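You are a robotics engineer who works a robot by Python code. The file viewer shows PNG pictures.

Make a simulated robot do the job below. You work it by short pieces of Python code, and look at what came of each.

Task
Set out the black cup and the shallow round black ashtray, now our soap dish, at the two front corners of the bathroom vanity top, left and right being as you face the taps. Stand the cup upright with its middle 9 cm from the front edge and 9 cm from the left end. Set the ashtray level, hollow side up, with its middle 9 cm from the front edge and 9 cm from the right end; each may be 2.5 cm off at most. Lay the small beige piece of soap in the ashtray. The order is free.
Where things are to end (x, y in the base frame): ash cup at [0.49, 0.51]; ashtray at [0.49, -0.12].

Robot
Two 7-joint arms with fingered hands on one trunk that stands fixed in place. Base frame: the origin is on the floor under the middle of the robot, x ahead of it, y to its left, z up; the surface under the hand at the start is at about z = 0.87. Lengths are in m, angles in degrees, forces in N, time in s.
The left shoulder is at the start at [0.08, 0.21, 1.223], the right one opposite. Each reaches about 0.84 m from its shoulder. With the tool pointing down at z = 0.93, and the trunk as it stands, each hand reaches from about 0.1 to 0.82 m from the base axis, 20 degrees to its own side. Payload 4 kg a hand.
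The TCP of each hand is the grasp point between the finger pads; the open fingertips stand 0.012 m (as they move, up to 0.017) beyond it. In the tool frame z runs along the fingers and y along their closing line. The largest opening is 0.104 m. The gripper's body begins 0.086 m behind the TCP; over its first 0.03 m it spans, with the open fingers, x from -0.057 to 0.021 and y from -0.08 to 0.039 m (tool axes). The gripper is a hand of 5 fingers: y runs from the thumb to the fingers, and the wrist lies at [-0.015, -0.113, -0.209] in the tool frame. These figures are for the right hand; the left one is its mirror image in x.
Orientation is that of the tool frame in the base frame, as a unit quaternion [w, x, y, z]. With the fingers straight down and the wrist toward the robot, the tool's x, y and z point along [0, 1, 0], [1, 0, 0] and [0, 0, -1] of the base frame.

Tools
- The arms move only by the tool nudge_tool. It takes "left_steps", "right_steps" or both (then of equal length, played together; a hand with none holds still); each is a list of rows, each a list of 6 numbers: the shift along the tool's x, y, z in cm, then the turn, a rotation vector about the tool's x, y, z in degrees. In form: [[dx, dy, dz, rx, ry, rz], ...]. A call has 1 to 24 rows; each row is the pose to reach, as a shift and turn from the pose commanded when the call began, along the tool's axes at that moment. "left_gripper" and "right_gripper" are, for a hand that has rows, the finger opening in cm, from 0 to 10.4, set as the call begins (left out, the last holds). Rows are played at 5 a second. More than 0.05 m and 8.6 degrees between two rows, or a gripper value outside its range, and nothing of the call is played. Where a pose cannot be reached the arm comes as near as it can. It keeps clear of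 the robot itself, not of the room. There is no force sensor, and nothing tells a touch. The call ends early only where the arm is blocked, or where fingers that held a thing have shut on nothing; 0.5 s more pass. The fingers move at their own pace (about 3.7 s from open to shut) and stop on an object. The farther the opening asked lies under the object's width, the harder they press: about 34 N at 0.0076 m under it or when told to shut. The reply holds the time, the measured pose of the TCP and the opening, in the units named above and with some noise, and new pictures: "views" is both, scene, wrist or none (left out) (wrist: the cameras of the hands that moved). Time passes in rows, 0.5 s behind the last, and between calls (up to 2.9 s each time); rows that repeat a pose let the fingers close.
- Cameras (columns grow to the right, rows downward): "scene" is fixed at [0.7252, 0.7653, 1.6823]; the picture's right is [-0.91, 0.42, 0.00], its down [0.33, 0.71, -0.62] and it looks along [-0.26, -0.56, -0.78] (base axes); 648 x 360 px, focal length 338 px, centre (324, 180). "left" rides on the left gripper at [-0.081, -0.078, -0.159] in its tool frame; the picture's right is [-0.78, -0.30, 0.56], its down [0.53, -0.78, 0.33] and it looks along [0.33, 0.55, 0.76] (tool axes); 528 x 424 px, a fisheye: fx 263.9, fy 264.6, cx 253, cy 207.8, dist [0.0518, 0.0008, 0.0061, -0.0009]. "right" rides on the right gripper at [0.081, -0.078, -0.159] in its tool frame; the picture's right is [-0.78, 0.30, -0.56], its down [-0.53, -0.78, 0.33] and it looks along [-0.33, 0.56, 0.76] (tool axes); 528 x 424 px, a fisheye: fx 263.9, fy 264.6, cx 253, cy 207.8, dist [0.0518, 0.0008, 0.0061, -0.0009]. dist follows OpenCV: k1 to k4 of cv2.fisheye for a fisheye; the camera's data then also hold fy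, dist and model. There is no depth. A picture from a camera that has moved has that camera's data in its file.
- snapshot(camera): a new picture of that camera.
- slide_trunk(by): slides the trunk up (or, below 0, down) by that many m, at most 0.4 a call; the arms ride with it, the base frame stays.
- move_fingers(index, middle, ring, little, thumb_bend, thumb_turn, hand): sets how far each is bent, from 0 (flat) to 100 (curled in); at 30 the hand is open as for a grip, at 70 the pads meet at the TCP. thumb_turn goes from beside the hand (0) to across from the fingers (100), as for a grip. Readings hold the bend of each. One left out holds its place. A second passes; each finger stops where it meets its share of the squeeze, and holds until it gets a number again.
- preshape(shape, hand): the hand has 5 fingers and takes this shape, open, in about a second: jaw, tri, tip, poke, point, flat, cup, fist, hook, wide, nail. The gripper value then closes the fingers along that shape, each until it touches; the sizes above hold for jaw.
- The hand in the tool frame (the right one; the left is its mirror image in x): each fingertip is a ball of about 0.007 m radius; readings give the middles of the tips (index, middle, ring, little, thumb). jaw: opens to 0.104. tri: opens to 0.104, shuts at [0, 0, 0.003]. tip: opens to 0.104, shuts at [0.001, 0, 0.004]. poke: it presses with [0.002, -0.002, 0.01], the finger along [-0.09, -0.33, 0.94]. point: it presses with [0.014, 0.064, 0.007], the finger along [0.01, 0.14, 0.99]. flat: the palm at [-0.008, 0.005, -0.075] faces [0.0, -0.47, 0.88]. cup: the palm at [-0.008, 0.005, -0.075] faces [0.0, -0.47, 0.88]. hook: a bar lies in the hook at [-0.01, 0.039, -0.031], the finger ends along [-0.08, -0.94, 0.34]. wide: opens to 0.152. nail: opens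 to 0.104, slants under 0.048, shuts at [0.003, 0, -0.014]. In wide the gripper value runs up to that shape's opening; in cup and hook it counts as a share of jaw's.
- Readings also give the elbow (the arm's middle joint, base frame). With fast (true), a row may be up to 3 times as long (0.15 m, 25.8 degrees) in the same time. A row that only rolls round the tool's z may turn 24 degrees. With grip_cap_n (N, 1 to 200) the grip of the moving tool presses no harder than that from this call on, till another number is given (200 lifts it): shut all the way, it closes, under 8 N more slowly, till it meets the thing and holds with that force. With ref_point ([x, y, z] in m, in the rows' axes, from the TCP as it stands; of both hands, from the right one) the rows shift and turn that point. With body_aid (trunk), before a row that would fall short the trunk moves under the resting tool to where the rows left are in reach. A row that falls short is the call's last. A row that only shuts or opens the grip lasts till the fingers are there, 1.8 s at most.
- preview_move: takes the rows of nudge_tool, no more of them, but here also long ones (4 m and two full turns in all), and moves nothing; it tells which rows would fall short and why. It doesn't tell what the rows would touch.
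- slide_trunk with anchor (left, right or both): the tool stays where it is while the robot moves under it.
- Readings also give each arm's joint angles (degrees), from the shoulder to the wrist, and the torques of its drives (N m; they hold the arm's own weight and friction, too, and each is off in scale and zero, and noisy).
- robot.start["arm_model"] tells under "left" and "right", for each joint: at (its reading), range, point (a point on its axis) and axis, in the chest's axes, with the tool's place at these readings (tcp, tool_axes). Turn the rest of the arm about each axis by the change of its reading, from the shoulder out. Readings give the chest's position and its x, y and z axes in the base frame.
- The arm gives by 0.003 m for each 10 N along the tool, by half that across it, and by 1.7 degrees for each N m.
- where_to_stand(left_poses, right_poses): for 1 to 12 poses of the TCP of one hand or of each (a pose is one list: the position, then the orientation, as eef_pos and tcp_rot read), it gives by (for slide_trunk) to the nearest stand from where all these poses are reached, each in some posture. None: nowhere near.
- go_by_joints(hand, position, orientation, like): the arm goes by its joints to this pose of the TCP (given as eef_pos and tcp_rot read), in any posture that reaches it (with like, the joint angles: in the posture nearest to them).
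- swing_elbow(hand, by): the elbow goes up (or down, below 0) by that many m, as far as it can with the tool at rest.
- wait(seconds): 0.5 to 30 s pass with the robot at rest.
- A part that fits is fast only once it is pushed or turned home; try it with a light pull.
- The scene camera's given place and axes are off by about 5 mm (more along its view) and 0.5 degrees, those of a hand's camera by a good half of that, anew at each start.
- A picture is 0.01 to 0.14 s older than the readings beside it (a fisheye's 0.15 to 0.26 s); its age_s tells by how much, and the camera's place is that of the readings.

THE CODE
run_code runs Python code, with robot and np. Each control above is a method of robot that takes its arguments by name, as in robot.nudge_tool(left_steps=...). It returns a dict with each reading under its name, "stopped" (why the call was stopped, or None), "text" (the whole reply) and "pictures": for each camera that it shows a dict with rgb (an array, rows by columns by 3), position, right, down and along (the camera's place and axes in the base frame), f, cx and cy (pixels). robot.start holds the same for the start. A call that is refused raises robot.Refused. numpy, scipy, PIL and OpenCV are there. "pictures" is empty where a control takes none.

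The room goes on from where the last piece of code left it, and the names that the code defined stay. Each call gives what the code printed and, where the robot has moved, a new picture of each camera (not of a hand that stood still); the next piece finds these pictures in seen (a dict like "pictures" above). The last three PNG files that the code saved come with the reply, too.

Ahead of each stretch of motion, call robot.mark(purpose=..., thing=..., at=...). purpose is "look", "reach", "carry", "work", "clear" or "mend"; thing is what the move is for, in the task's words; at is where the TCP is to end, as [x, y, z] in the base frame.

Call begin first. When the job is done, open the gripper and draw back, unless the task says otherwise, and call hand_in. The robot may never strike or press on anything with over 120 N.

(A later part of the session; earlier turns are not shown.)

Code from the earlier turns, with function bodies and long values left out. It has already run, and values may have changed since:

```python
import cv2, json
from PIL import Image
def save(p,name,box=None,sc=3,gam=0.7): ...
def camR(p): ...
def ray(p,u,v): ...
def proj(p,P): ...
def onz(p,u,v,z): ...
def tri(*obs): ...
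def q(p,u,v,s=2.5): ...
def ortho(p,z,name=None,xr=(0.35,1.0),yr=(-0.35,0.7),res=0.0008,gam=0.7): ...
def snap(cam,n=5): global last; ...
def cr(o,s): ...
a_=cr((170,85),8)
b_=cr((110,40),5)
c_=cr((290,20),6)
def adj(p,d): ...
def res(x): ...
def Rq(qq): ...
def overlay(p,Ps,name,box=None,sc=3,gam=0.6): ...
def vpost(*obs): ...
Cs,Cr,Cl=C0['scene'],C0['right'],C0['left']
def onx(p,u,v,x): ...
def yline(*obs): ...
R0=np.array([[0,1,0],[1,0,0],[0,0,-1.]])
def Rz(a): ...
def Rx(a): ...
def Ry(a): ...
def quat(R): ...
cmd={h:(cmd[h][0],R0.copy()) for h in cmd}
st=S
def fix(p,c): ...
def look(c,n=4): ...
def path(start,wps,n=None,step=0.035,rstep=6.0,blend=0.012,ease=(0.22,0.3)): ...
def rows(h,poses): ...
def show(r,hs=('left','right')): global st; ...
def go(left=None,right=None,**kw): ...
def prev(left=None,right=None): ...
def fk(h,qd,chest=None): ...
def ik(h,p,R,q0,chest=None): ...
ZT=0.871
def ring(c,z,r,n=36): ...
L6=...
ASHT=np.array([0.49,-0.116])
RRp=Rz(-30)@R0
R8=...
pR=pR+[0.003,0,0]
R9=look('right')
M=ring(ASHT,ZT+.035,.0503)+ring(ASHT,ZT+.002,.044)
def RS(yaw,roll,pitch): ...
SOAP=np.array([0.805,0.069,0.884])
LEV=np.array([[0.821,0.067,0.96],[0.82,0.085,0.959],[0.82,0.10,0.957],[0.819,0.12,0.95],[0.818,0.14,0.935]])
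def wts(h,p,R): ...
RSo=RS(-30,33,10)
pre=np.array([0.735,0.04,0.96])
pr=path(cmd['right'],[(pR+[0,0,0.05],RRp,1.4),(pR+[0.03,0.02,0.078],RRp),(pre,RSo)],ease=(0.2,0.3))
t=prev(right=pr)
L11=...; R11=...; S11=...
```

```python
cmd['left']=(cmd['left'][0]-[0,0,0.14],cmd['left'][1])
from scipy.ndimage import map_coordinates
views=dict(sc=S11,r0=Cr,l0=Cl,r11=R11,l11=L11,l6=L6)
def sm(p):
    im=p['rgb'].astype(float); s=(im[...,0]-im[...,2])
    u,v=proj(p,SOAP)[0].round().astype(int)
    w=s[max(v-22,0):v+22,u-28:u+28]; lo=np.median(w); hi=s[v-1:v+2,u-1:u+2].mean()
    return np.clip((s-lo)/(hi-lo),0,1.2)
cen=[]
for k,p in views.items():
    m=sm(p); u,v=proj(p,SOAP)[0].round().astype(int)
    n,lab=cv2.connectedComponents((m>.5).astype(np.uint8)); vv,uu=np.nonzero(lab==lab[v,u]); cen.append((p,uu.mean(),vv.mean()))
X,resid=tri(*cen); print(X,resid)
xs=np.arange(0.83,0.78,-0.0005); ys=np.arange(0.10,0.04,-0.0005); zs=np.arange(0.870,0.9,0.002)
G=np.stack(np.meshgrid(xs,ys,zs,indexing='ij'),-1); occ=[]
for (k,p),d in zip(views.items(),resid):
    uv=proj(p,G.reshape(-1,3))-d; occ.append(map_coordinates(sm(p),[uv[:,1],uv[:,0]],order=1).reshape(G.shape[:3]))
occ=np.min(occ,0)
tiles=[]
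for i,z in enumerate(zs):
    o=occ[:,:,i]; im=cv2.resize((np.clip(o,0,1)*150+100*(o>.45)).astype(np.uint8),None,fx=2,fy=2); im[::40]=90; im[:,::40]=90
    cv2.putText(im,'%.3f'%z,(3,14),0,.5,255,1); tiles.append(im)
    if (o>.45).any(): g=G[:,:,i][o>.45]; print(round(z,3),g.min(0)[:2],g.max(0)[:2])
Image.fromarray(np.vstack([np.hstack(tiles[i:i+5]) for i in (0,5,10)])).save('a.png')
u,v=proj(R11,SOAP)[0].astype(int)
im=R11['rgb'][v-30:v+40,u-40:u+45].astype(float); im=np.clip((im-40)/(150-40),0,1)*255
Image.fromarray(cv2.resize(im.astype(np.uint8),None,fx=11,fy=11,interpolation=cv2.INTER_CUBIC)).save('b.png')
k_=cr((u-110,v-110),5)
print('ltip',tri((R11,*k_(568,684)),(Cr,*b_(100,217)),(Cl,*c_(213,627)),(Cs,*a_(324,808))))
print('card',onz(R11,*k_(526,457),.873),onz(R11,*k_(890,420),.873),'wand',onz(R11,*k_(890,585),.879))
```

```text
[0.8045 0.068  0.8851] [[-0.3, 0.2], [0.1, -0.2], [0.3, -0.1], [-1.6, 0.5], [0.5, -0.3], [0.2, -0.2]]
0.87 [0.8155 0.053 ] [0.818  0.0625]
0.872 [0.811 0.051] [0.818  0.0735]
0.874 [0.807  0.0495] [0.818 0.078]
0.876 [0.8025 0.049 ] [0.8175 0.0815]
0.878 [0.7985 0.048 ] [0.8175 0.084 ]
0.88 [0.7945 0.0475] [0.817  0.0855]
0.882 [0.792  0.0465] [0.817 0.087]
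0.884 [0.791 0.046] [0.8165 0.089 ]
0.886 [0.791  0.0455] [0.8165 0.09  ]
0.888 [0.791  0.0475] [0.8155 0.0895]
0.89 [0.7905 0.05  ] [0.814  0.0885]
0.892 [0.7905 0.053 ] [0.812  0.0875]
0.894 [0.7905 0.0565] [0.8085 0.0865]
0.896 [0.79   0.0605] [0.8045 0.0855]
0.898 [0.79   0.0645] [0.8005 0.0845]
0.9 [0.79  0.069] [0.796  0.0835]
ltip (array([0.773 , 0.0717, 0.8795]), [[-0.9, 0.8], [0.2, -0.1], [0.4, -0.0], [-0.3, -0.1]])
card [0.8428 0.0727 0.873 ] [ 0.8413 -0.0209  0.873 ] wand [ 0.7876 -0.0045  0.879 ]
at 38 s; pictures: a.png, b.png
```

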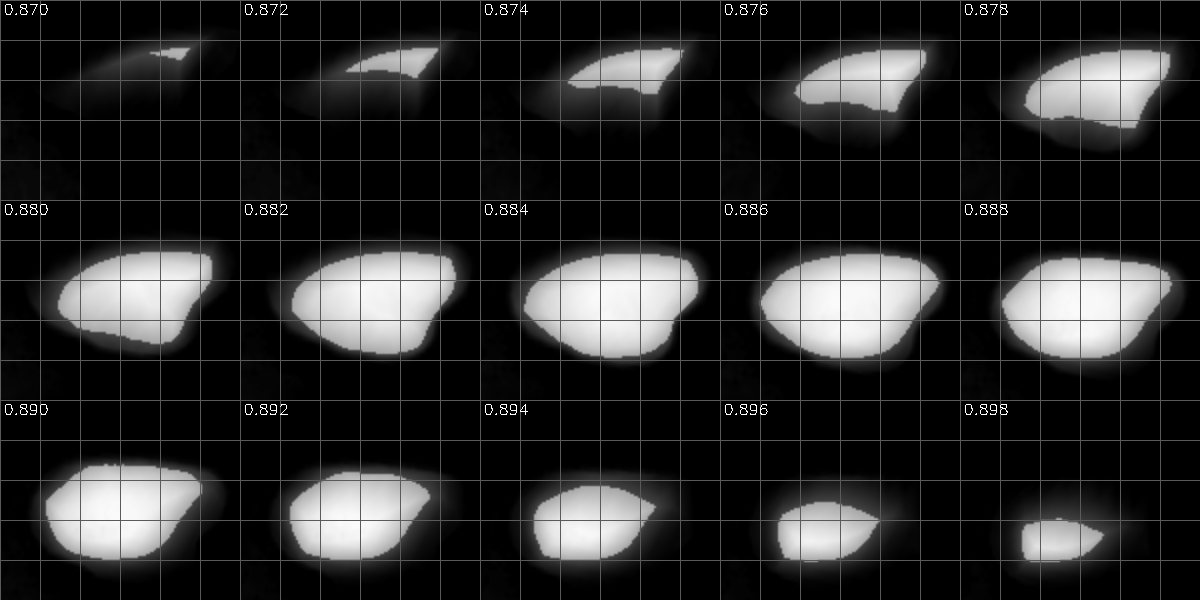

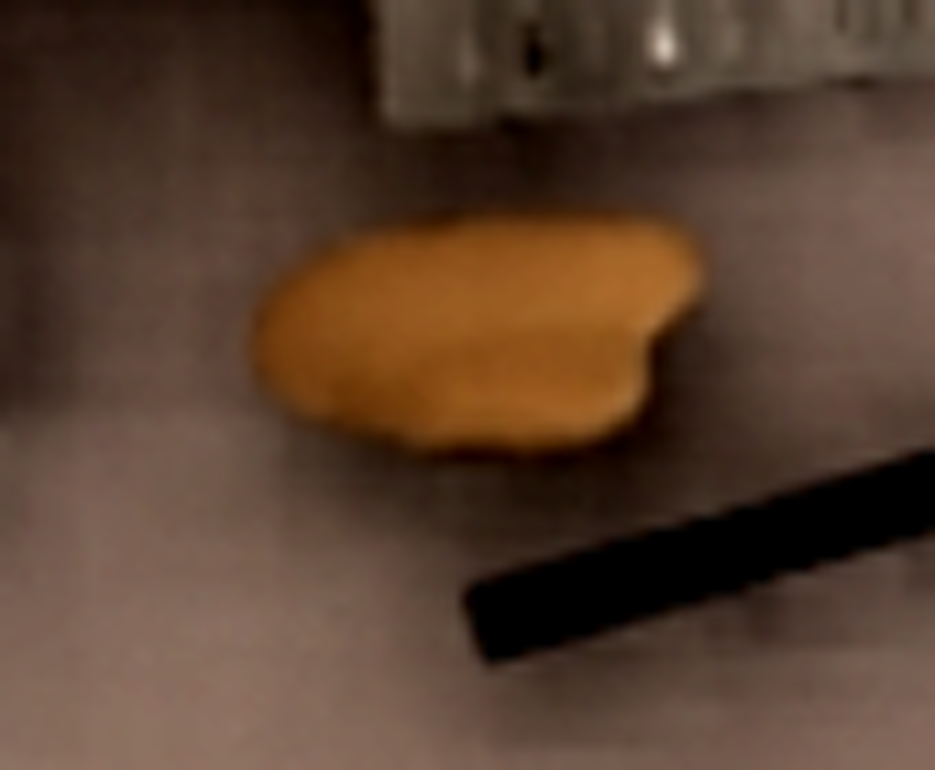

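```python
r=robot.preshape(shape='tri',hand='right'); show(r,['right']); print(r['right_fingertips'])
RSg=RS(-20,36,7); gS=np.array([0.807,0.073,0.890])
for dx in (0,0.003,0.006): print(ik('right',gS+[dx,0,0],RSg,np.array(r['right_joint angles'])))
print('lever in tool',(LEV-gS)@RSg)
mid=gS-RSg[:,2]*0.04+[-0.006,0,0]
pr=path(cmd['right'],[(mid,RSg)],n=11,ease=(0.5,0.3))
t=prev(right=pr+[(gS,RSg)])
print([((LEV-p)@R)[:,0].min().round(3).item() for p,R in pr])
```

```text
t 38.7 stopped None chest [0.0036, 0.0019, 1.0837]
right [0.7331, 0.0376, 0.9618] cmd [0.735 0.04  0.96 ] rot err [-0.2  0.3 -0.1] w 0.0966 bend [31.0, 30.0, 93.0, 93.0, 36.0, 97.0]
   q [-38.7, 68.4, 31.9, 56.4, -40.9, -61.2, 48.0] elbow [0.2847, -0.0315, 0.9589] tq [-1.61, 14.02, -3.23, 4.59, 0.18, 1.24, -0.03]
[[0.0093, 0.0554, 0.0035], [-0.0085, 0.0598, 0.0038], [-0.025, -0.0067, -0.0522], [-0.0361, -0.0093, -0.0568], [-0.0001, -0.0593, 0.0021]]
(array([-22.9646,  80.6177,  34.7233,  11.42  , -36.6033, -34.6641,  48.1631]), np.float64(0.008651223369669812))
(array([-21.8211,  82.0952,  34.2297,   7.85  , -37.758 , -33.2749,  49.9573]), np.float64(0.011804384951716262))
(array([-20.3854,  84.0413,  33.3595,   3.1731, -39.238 , -31.4773,  52.5426]), np.float64(0.019246023838515654))
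lever in tool [[ 0.0391  0.0236 -0.0552]
 [ 0.0524  0.0165 -0.0454]
 [ 0.063   0.0111 -0.036 ]
 [ 0.0744  0.0025 -0.0203]
 [ 0.0811 -0.007   0.0018]]
every row is in reach
right fingertips at the last pose, as now bent (base frame): [[0.86, 0.062, 0.901], [0.859, 0.047, 0.89], [0.776, 0.026, 0.92], [0.771, 0.016, 0.917], [0.75, 0.093, 0.884]]
[0.05, 0.049, 0.048, 0.046, 0.045, 0.043, 0.042, 0.041, 0.041, 0.04, 0.04]
at 39 s; pictures: scene, right
```

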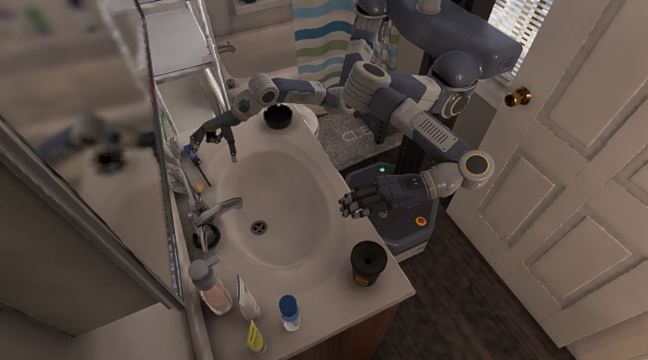

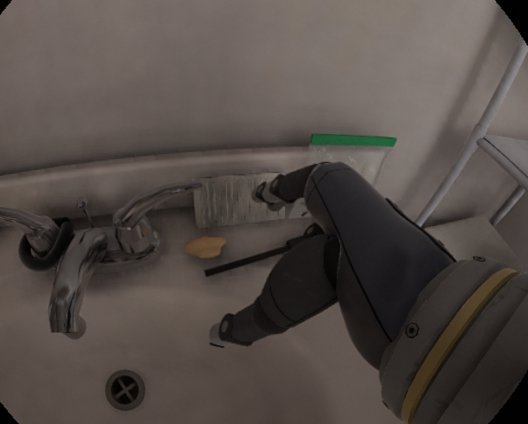

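```python
RSg=RS(-20,36,8)
mid=gS-RSg[:,2]*0.04+[-0.006,0,0]
pr=path(cmd['right'],[(mid,RSg)],n=11,ease=(0.5,0.3))
r=go(right=pr,right_gripper=3.9); print(r['right_fingertips'])
def tipsb(r,h='right'): return np.array(r[h+'_eef_pos'])+np.array(r[h+'_fingertips'])@Rq(r[h+'_tcp_rot']).T
print(tipsb(r))
def soapviews(r,extra=()):
    global Rv,Sv,Lv
    Rv=look('right',6); Sv=look('scene',6); Lv=look('left',6)
    M=np.array([X]+list(tipsb(r)[[0,1,4]])+list(extra))
    overlay(Rv,M,'a.png',(130,110,350,350),4.5)
    u,v=proj(Lv,SOAP)[0].astype(int); overlay(Lv,M,'b.png',(u-50,v-70,min(u+60,528),v+30),8)
    u,v=proj(Sv,SOAP)[0].astype(int); overlay(Sv,M,'c.png',(u-35,v-65,u+55,v+30),8)
soapviews(r,LEV)
R12,S12,L12=Rv,Sv,Lv
```

```text
t 43.5 stopped None chest [0.0039, 0.0018, 1.0837]
right [0.7864, 0.052, 0.9243] cmd [0.7887 0.0524 0.922 ] rot err [ 0.  -0.2 -0.3] w 0.0377 bend [55.0, 55.0, 95.0, 96.0, 55.0, 100.0]
   q [-28.8, 73.7, 34.5, 35.4, -28.3, -47.0, 37.8] elbow [0.3236, -0.0674, 0.9838] tq [-2.18, 15.06, -2.18, 4.75, 0.31, 1.3, 0.09]

[[0.0096, 0.0266, 0.004], [-0.0088, 0.0269, 0.0043], [-0.025, -0.007, -0.0552], [-0.0376, -0.0091, -0.0622], [-0.0001, -0.0282, 0.003]]
[[ 0.8143  0.0525  0.9305]
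 [ 0.8109  0.038   0.9195]
 [ 0.7576  0.0065  0.9529]
 [ 0.7509 -0.0063  0.9509]
 [ 0.7611  0.0632  0.9178]]
at 44 s; pictures: scene, right, a.png, b.png, c.png
```

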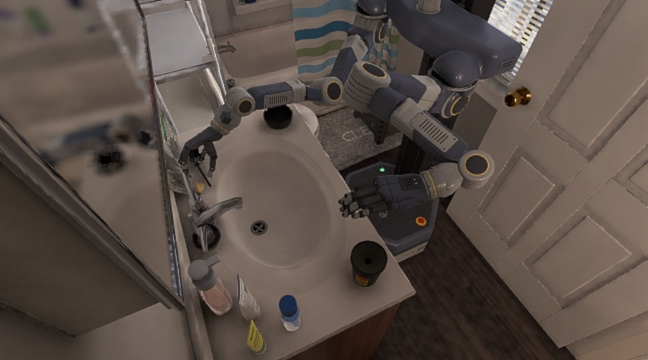

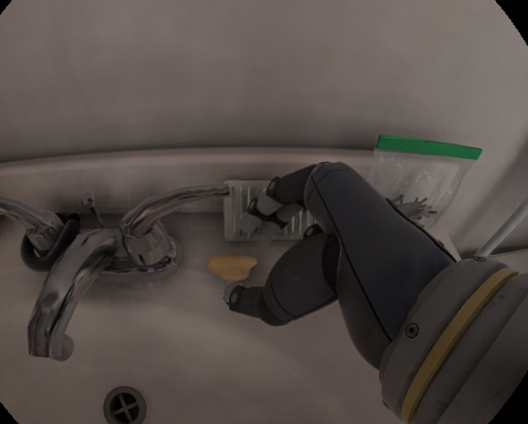

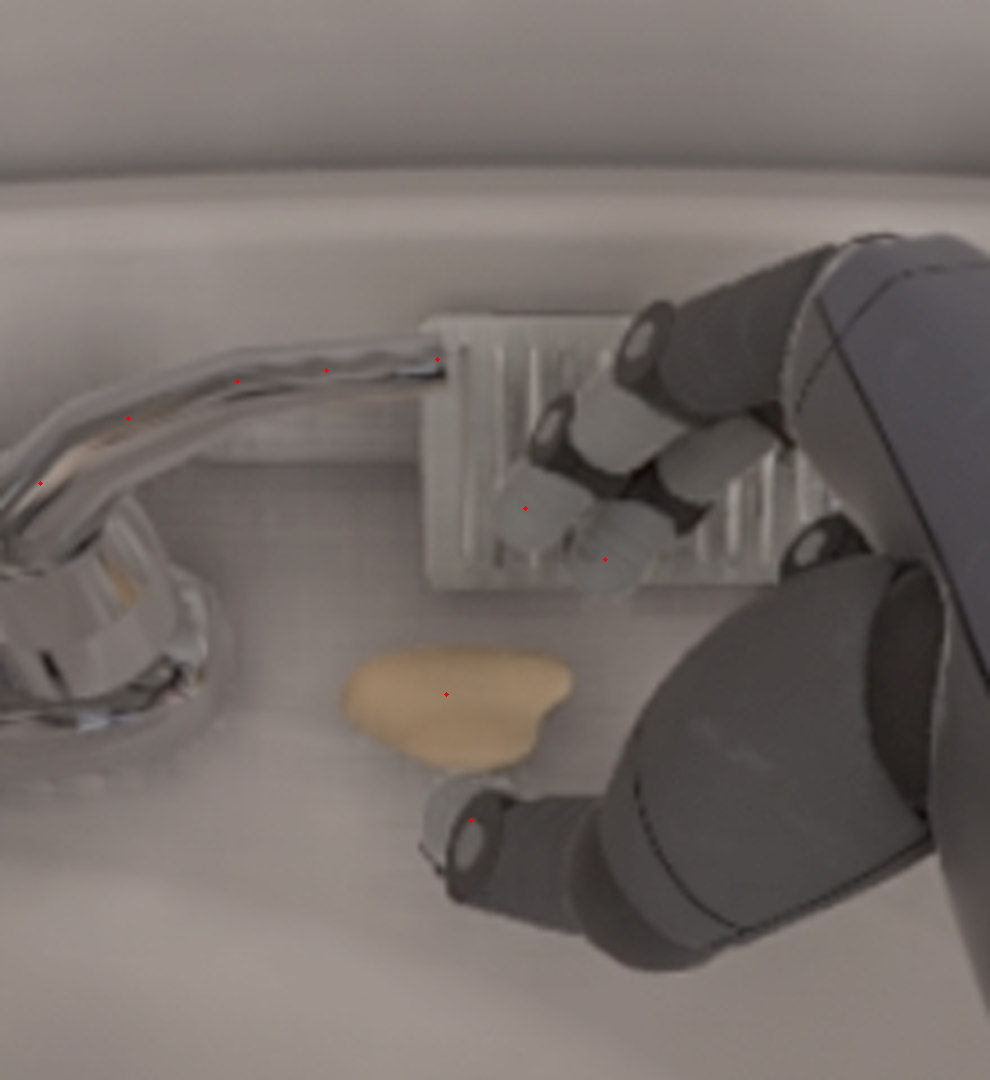

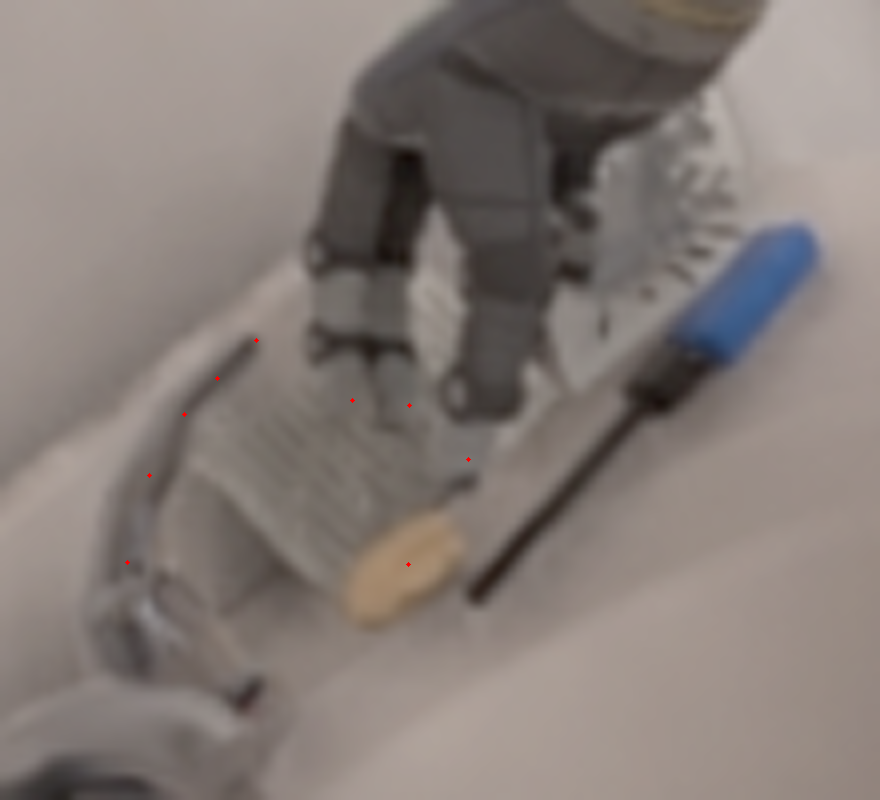

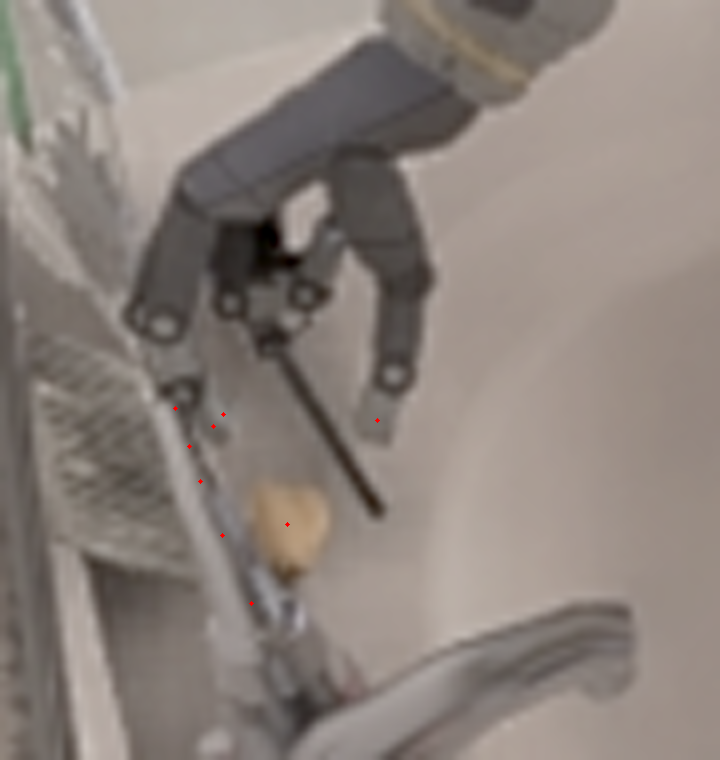

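```python
dc=np.array([0.002,0.001,-0.002])
RSg=RS(-18,36,8); gS=np.array([0.808,0.073,0.8888])
pr=path(cmd['right'],[(np.array([0.8035,0.070,0.903])+dc,RSg),(gS+dc,RSg,1.3)],n=7,blend=0.004,ease=(0.2,0.4))
t=prev(right=pr)
if 'every row is in reach' in t['text']:
    r=go(right=pr); print(tipsb(r)); soapviews(r,[LEV[0],[0.773,0.0717,0.8795]])
```

```text
every row is in reach
right fingertips at the last pose, as now bent (base frame): [[0.835, 0.074, 0.894], [0.832, 0.06, 0.884], [0.781, 0.027, 0.917], [0.775, 0.014, 0.915], [0.782, 0.083, 0.882]]
t 45.2 stopped None chest [0.0037, 0.0018, 1.0837]
right [0.8082, 0.0733, 0.8892] cmd [0.81   0.074  0.8868] rot err [-0.4 -0.  -0.4] w 0.0376 bend [55.0, 55.0, 95.0, 96.0, 55.0, 100.0]
   q [-23.1, 79.5, 32.1, 13.5, -31.6, -34.7, 44.3] elbow [0.3434, -0.0846, 1.013] tq [-2.11, 15.56, -0.71, 5.42, 0.18, 1.21, 0.07]

[[0.8361 0.0747 0.8953]
 [0.832  0.06   0.8843]
 [0.781  0.027  0.9182]
 [0.7748 0.014  0.9162]
 [0.7826 0.0836 0.8827]]
at 45 s; pictures: scene, right, a.png, b.png, c.png
```

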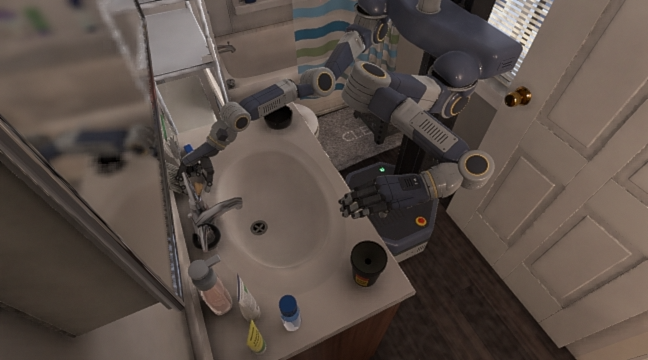

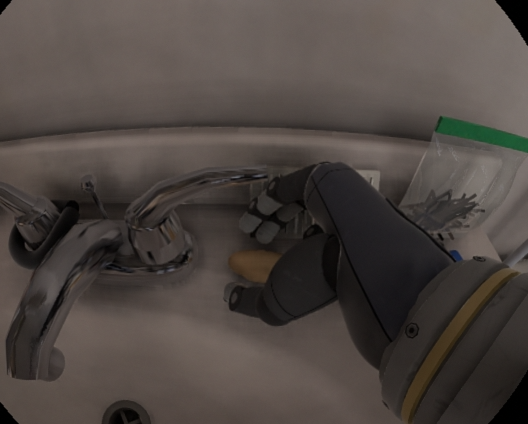

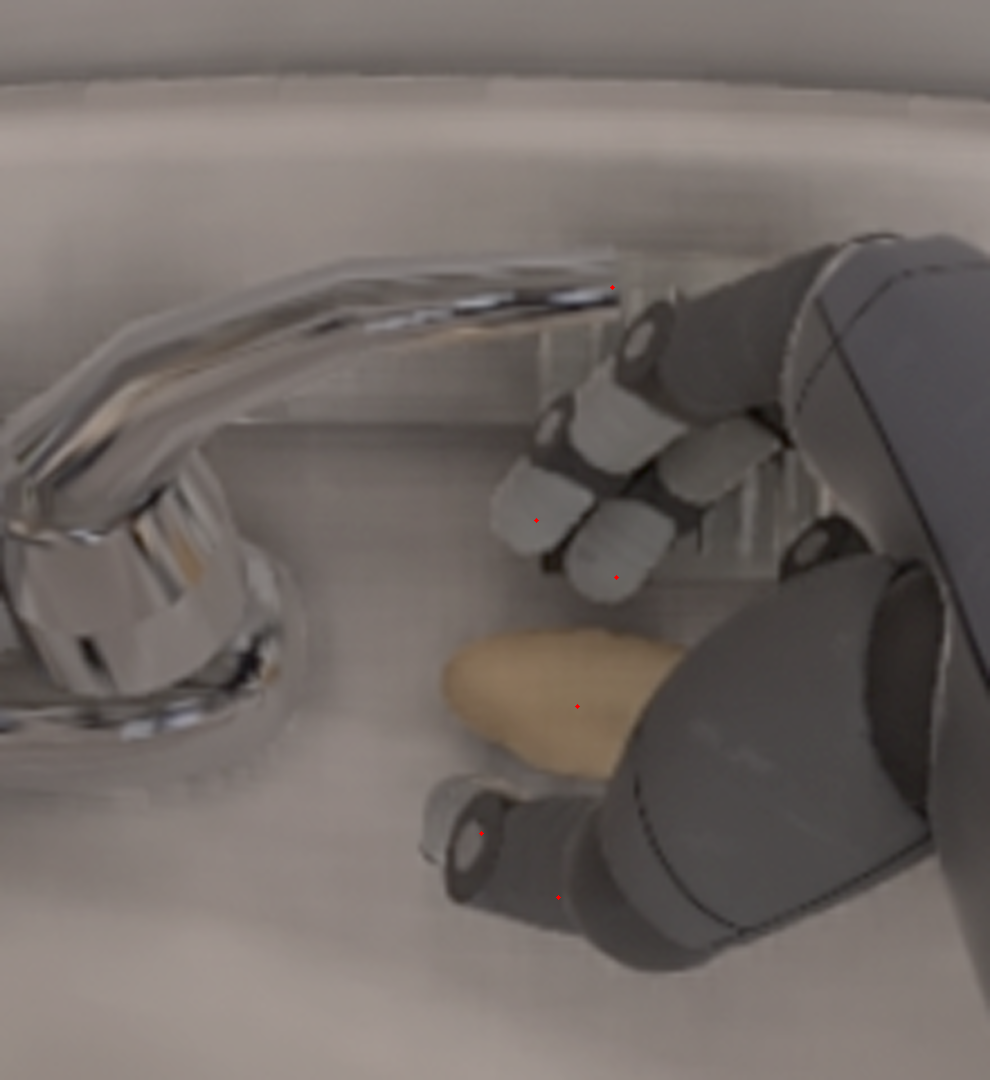

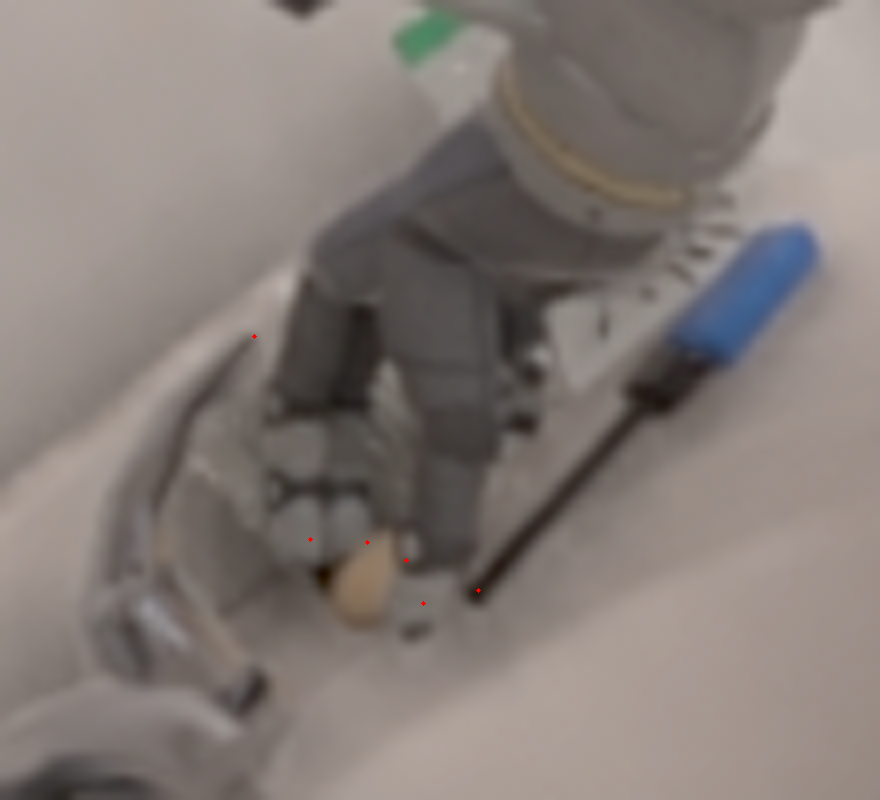

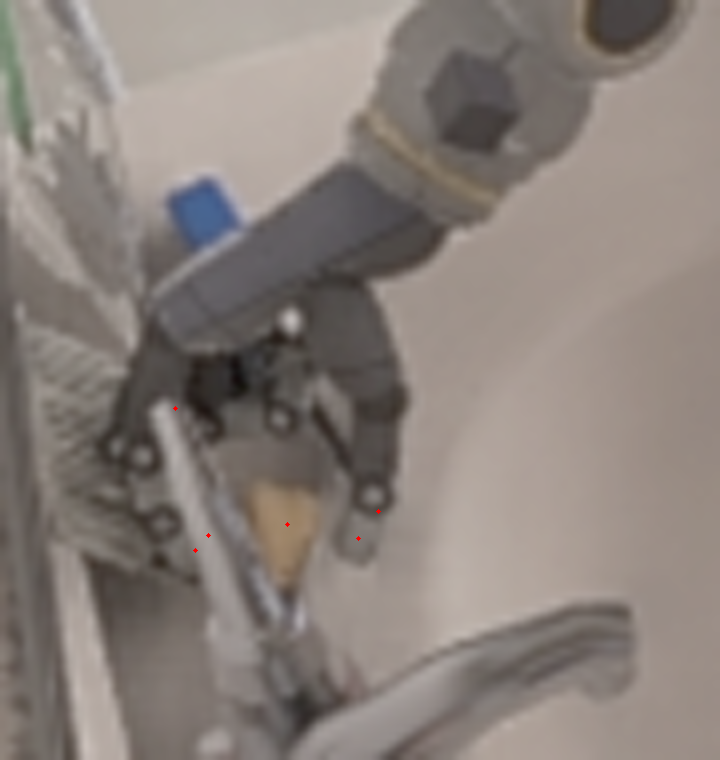

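```python
R13,S13,L13=Rv,Sv,Lv
H=G[occ>.45]
def crop(p,w,sc,hull=True):
    u,v=proj(p,SOAP)[0].round().astype(int)
    im=p['rgb'][v-w:v+w,u-w:u+w].astype(float); lo,hi=np.percentile(im,[1,99.8]); im=np.clip((im-lo)/(hi-lo),0,1)**.8*255
    im=cv2.resize(im.astype(np.uint8),(sc,sc),interpolation=cv2.INTER_CUBIC)
    if hull:
        uv=((proj(p,H)-[u-w,v-w]+.5)*sc/(2*w)-.5).astype(np.int32); cv2.polylines(im,[cv2.convexHull(uv)],True,(0,255,0),1)
    return im
Image.fromarray(np.vstack([np.hstack([crop(R12,45,480),crop(S12,18,480),crop(L12,22,480)]),np.hstack([crop(R13,45,480),crop(S13,18,480),crop(L13,22,480)])])).save('a.png')
print(R13['position'],np.array(r['right_eef_pos'])+Rq(r['right_tcp_rot'])@[.081,-.078,-.159])
```

```text
[0.7029 0.0804 1.0557] [0.7028 0.08   1.0528]
at 45 s; pictures: a.png
```

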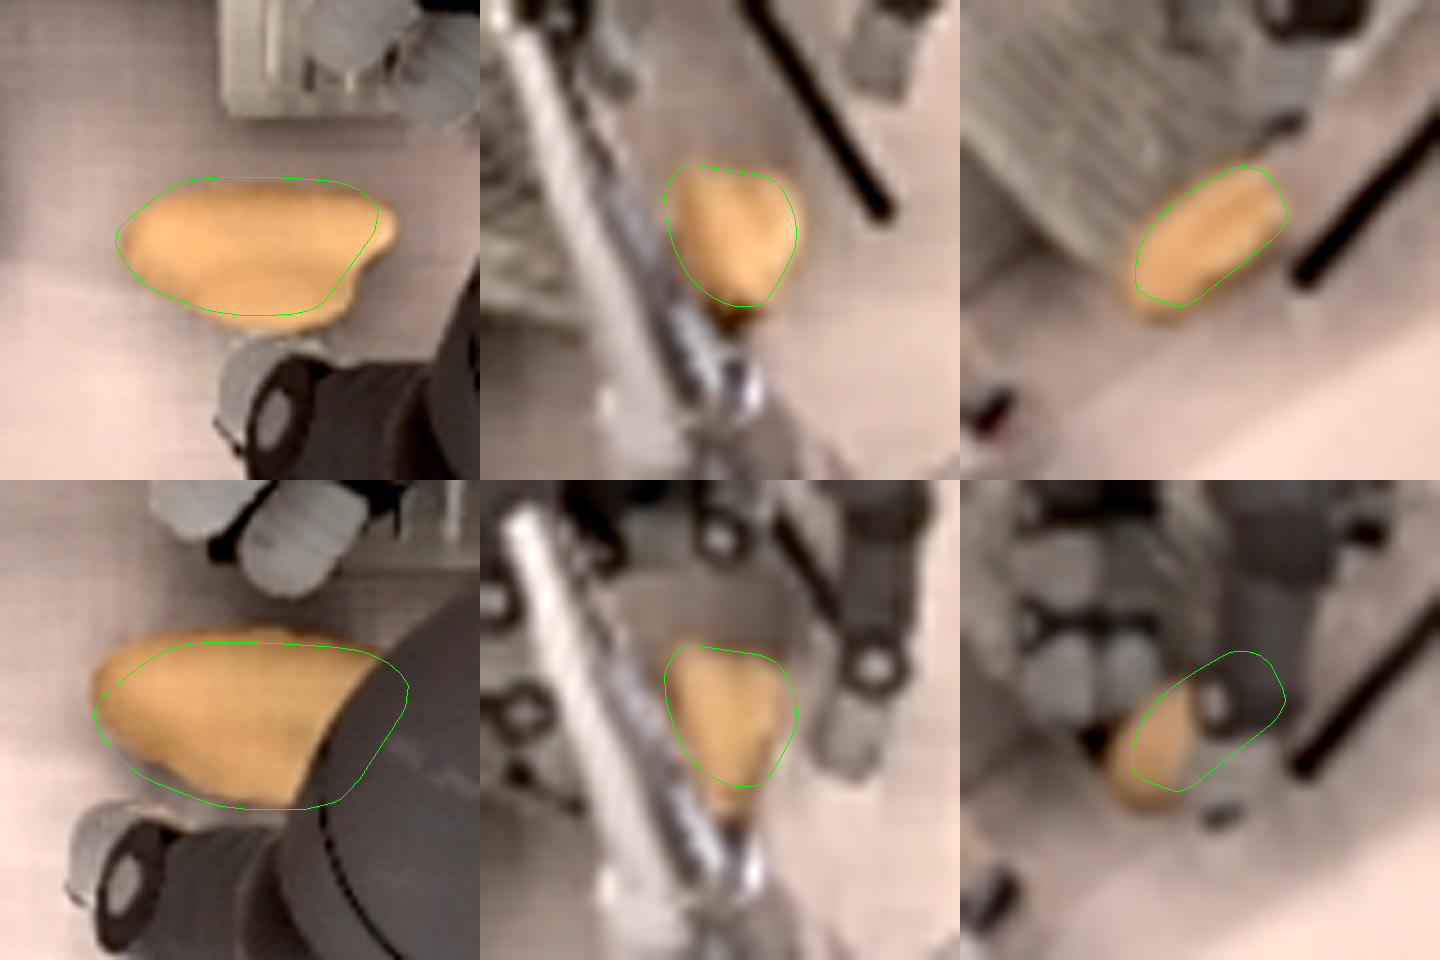

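```python
g2=cmd['right'][0]+[-0.0005,-0.004,-0.001]
r=go(right=path(cmd['right'],[(g2,RSg)],n=3)+[(g2,RSg)]*4,right_gripper=0,grip_cap_n=6)
print(r['right_fingertips']); print(tipsb(r)); soapviews(r,[LEV[0],[0.773,0.0717,0.8795]])
```

```text
t 47.1 stopped None chest [0.0039, 0.0018, 1.0837]
right [0.8087, 0.0695, 0.8878] cmd [0.8095 0.07   0.8858] rot err [-0.3  0.3 -0.2] w 0.0187 bend [64.0, 63.0, 100.0, 100.0, 61.0, 100.0]
   q [-23.4, 78.6, 32.6, 15.5, -30.6, -35.5, 42.7] elbow [0.3425, -0.0875, 1.0082] tq [-1.42, 15.66, -0.65, 4.66, 0.37, 1.2, -0.04]

[[0.0094, 0.0136, 0.0035], [-0.0096, 0.0163, 0.0046], [-0.0246, -0.0071, -0.0624], [-0.0363, -0.008, -0.0677], [0.0004, -0.0195, 0.0029]]
[[0.8242 0.0746 0.8922]
 [0.8236 0.0592 0.8808]
 [0.7798 0.0197 0.9229]
 [0.7753 0.0079 0.9203]
 [0.7912 0.0773 0.8831]]
at 47 s; pictures: scene, right, a.png, b.png, c.png
```

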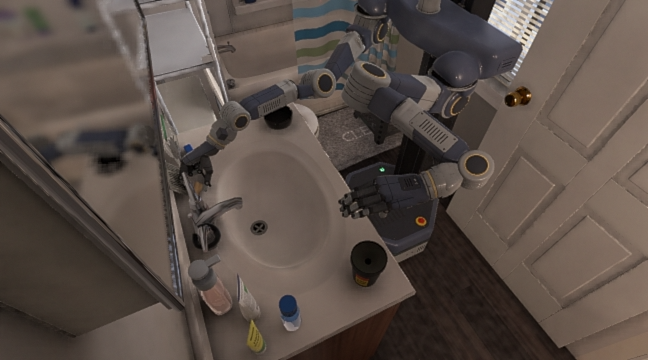

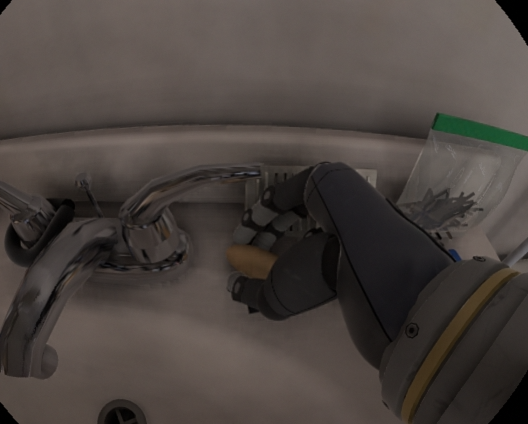

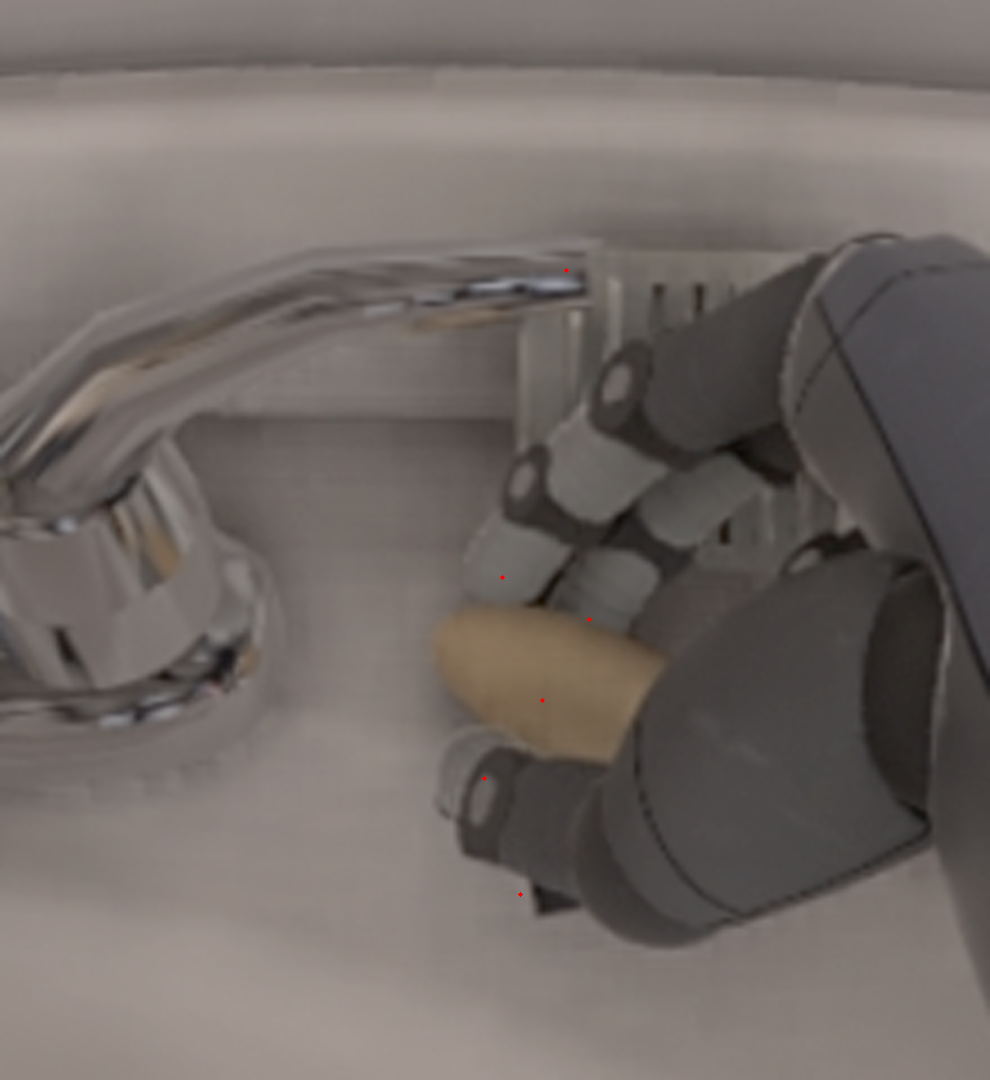

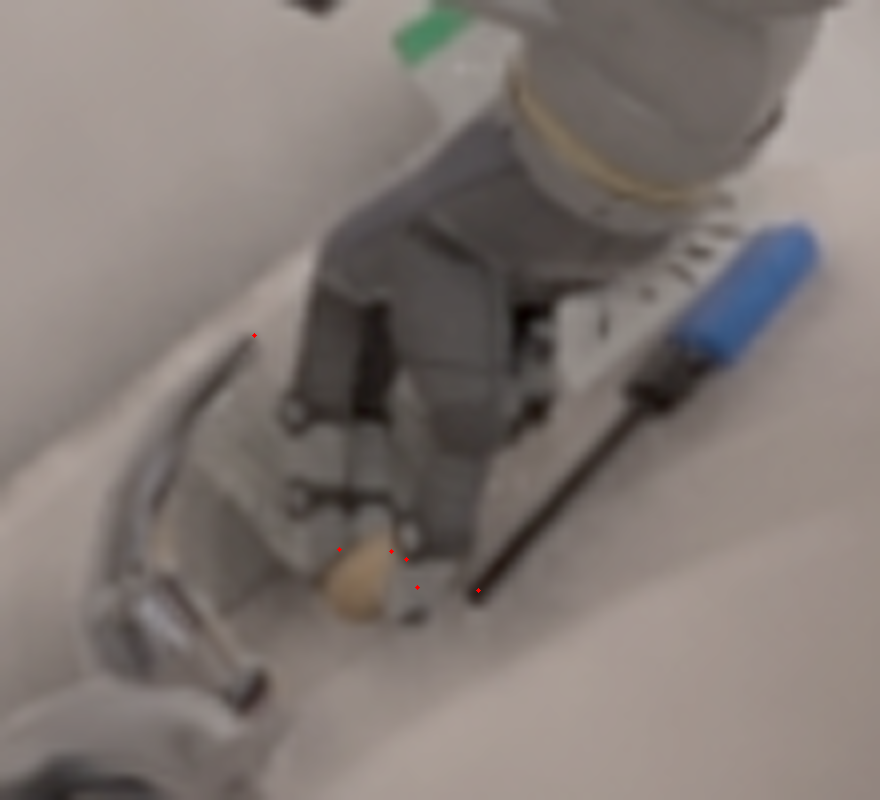

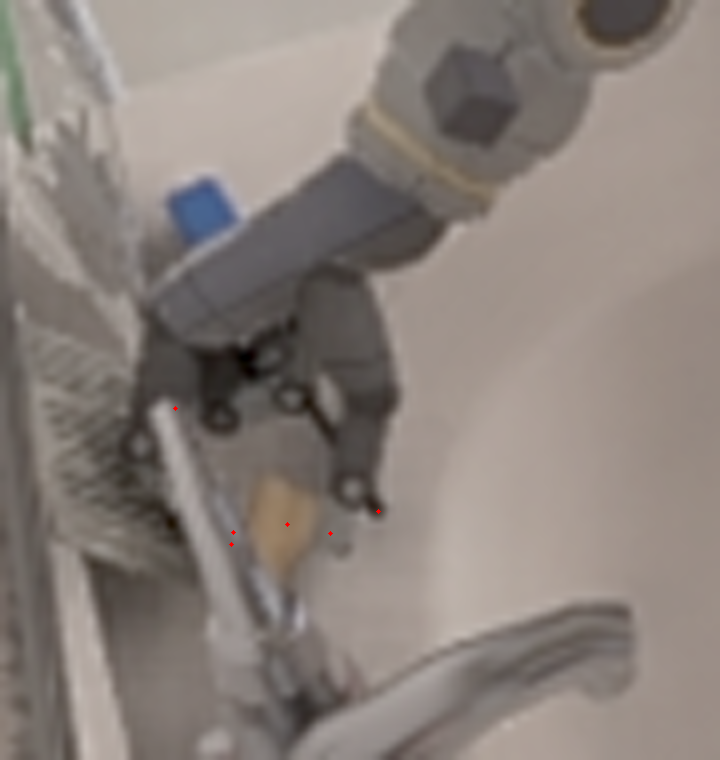

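```python
robot.mark(purpose='carry',thing='beige piece of soap',at=[0.487,-0.113,0.895])
pr=path(cmd['right'],[(g2+[-0.003,-0.007,0.016],RSg,1.5),(g2+[-0.016,-0.022,0.04],RSg)],n=6,blend=0.004,ease=(0.5,0.2))
r=go(right=pr)
print(r['right_fingertips']); soapviews(r,[LEV[0],[0.773,0.0717,0.8795]])
R15,S15,L15=Rv,Sv,Lv
```

```text
t 48.8 stopped None chest [0.0039, 0.0018, 1.0837]
right [0.7915, 0.0465, 0.927] cmd [0.7935 0.048  0.9258] rot err [-0.3  0.3 -0.2] w 0.0186 bend [64.0, 63.0, 100.0, 100.0, 61.0, 100.0]
   q [-26.7, 75.2, 34.6, 32.8, -25.5, -46.9, 34.0] elbow [0.33, -0.0735, 0.9918] tq [-1.83, 15.58, -1.72, 4.46, 0.43, 1.14, 0.03]

[[0.0094, 0.0136, 0.0035], [-0.0096, 0.0163, 0.0046], [-0.0258, -0.005, -0.064], [-0.0375, -0.0065, -0.0698], [0.0004, -0.0195, 0.0029]]
at 49 s; pictures: scene, right, a.png, b.png, c.png
```

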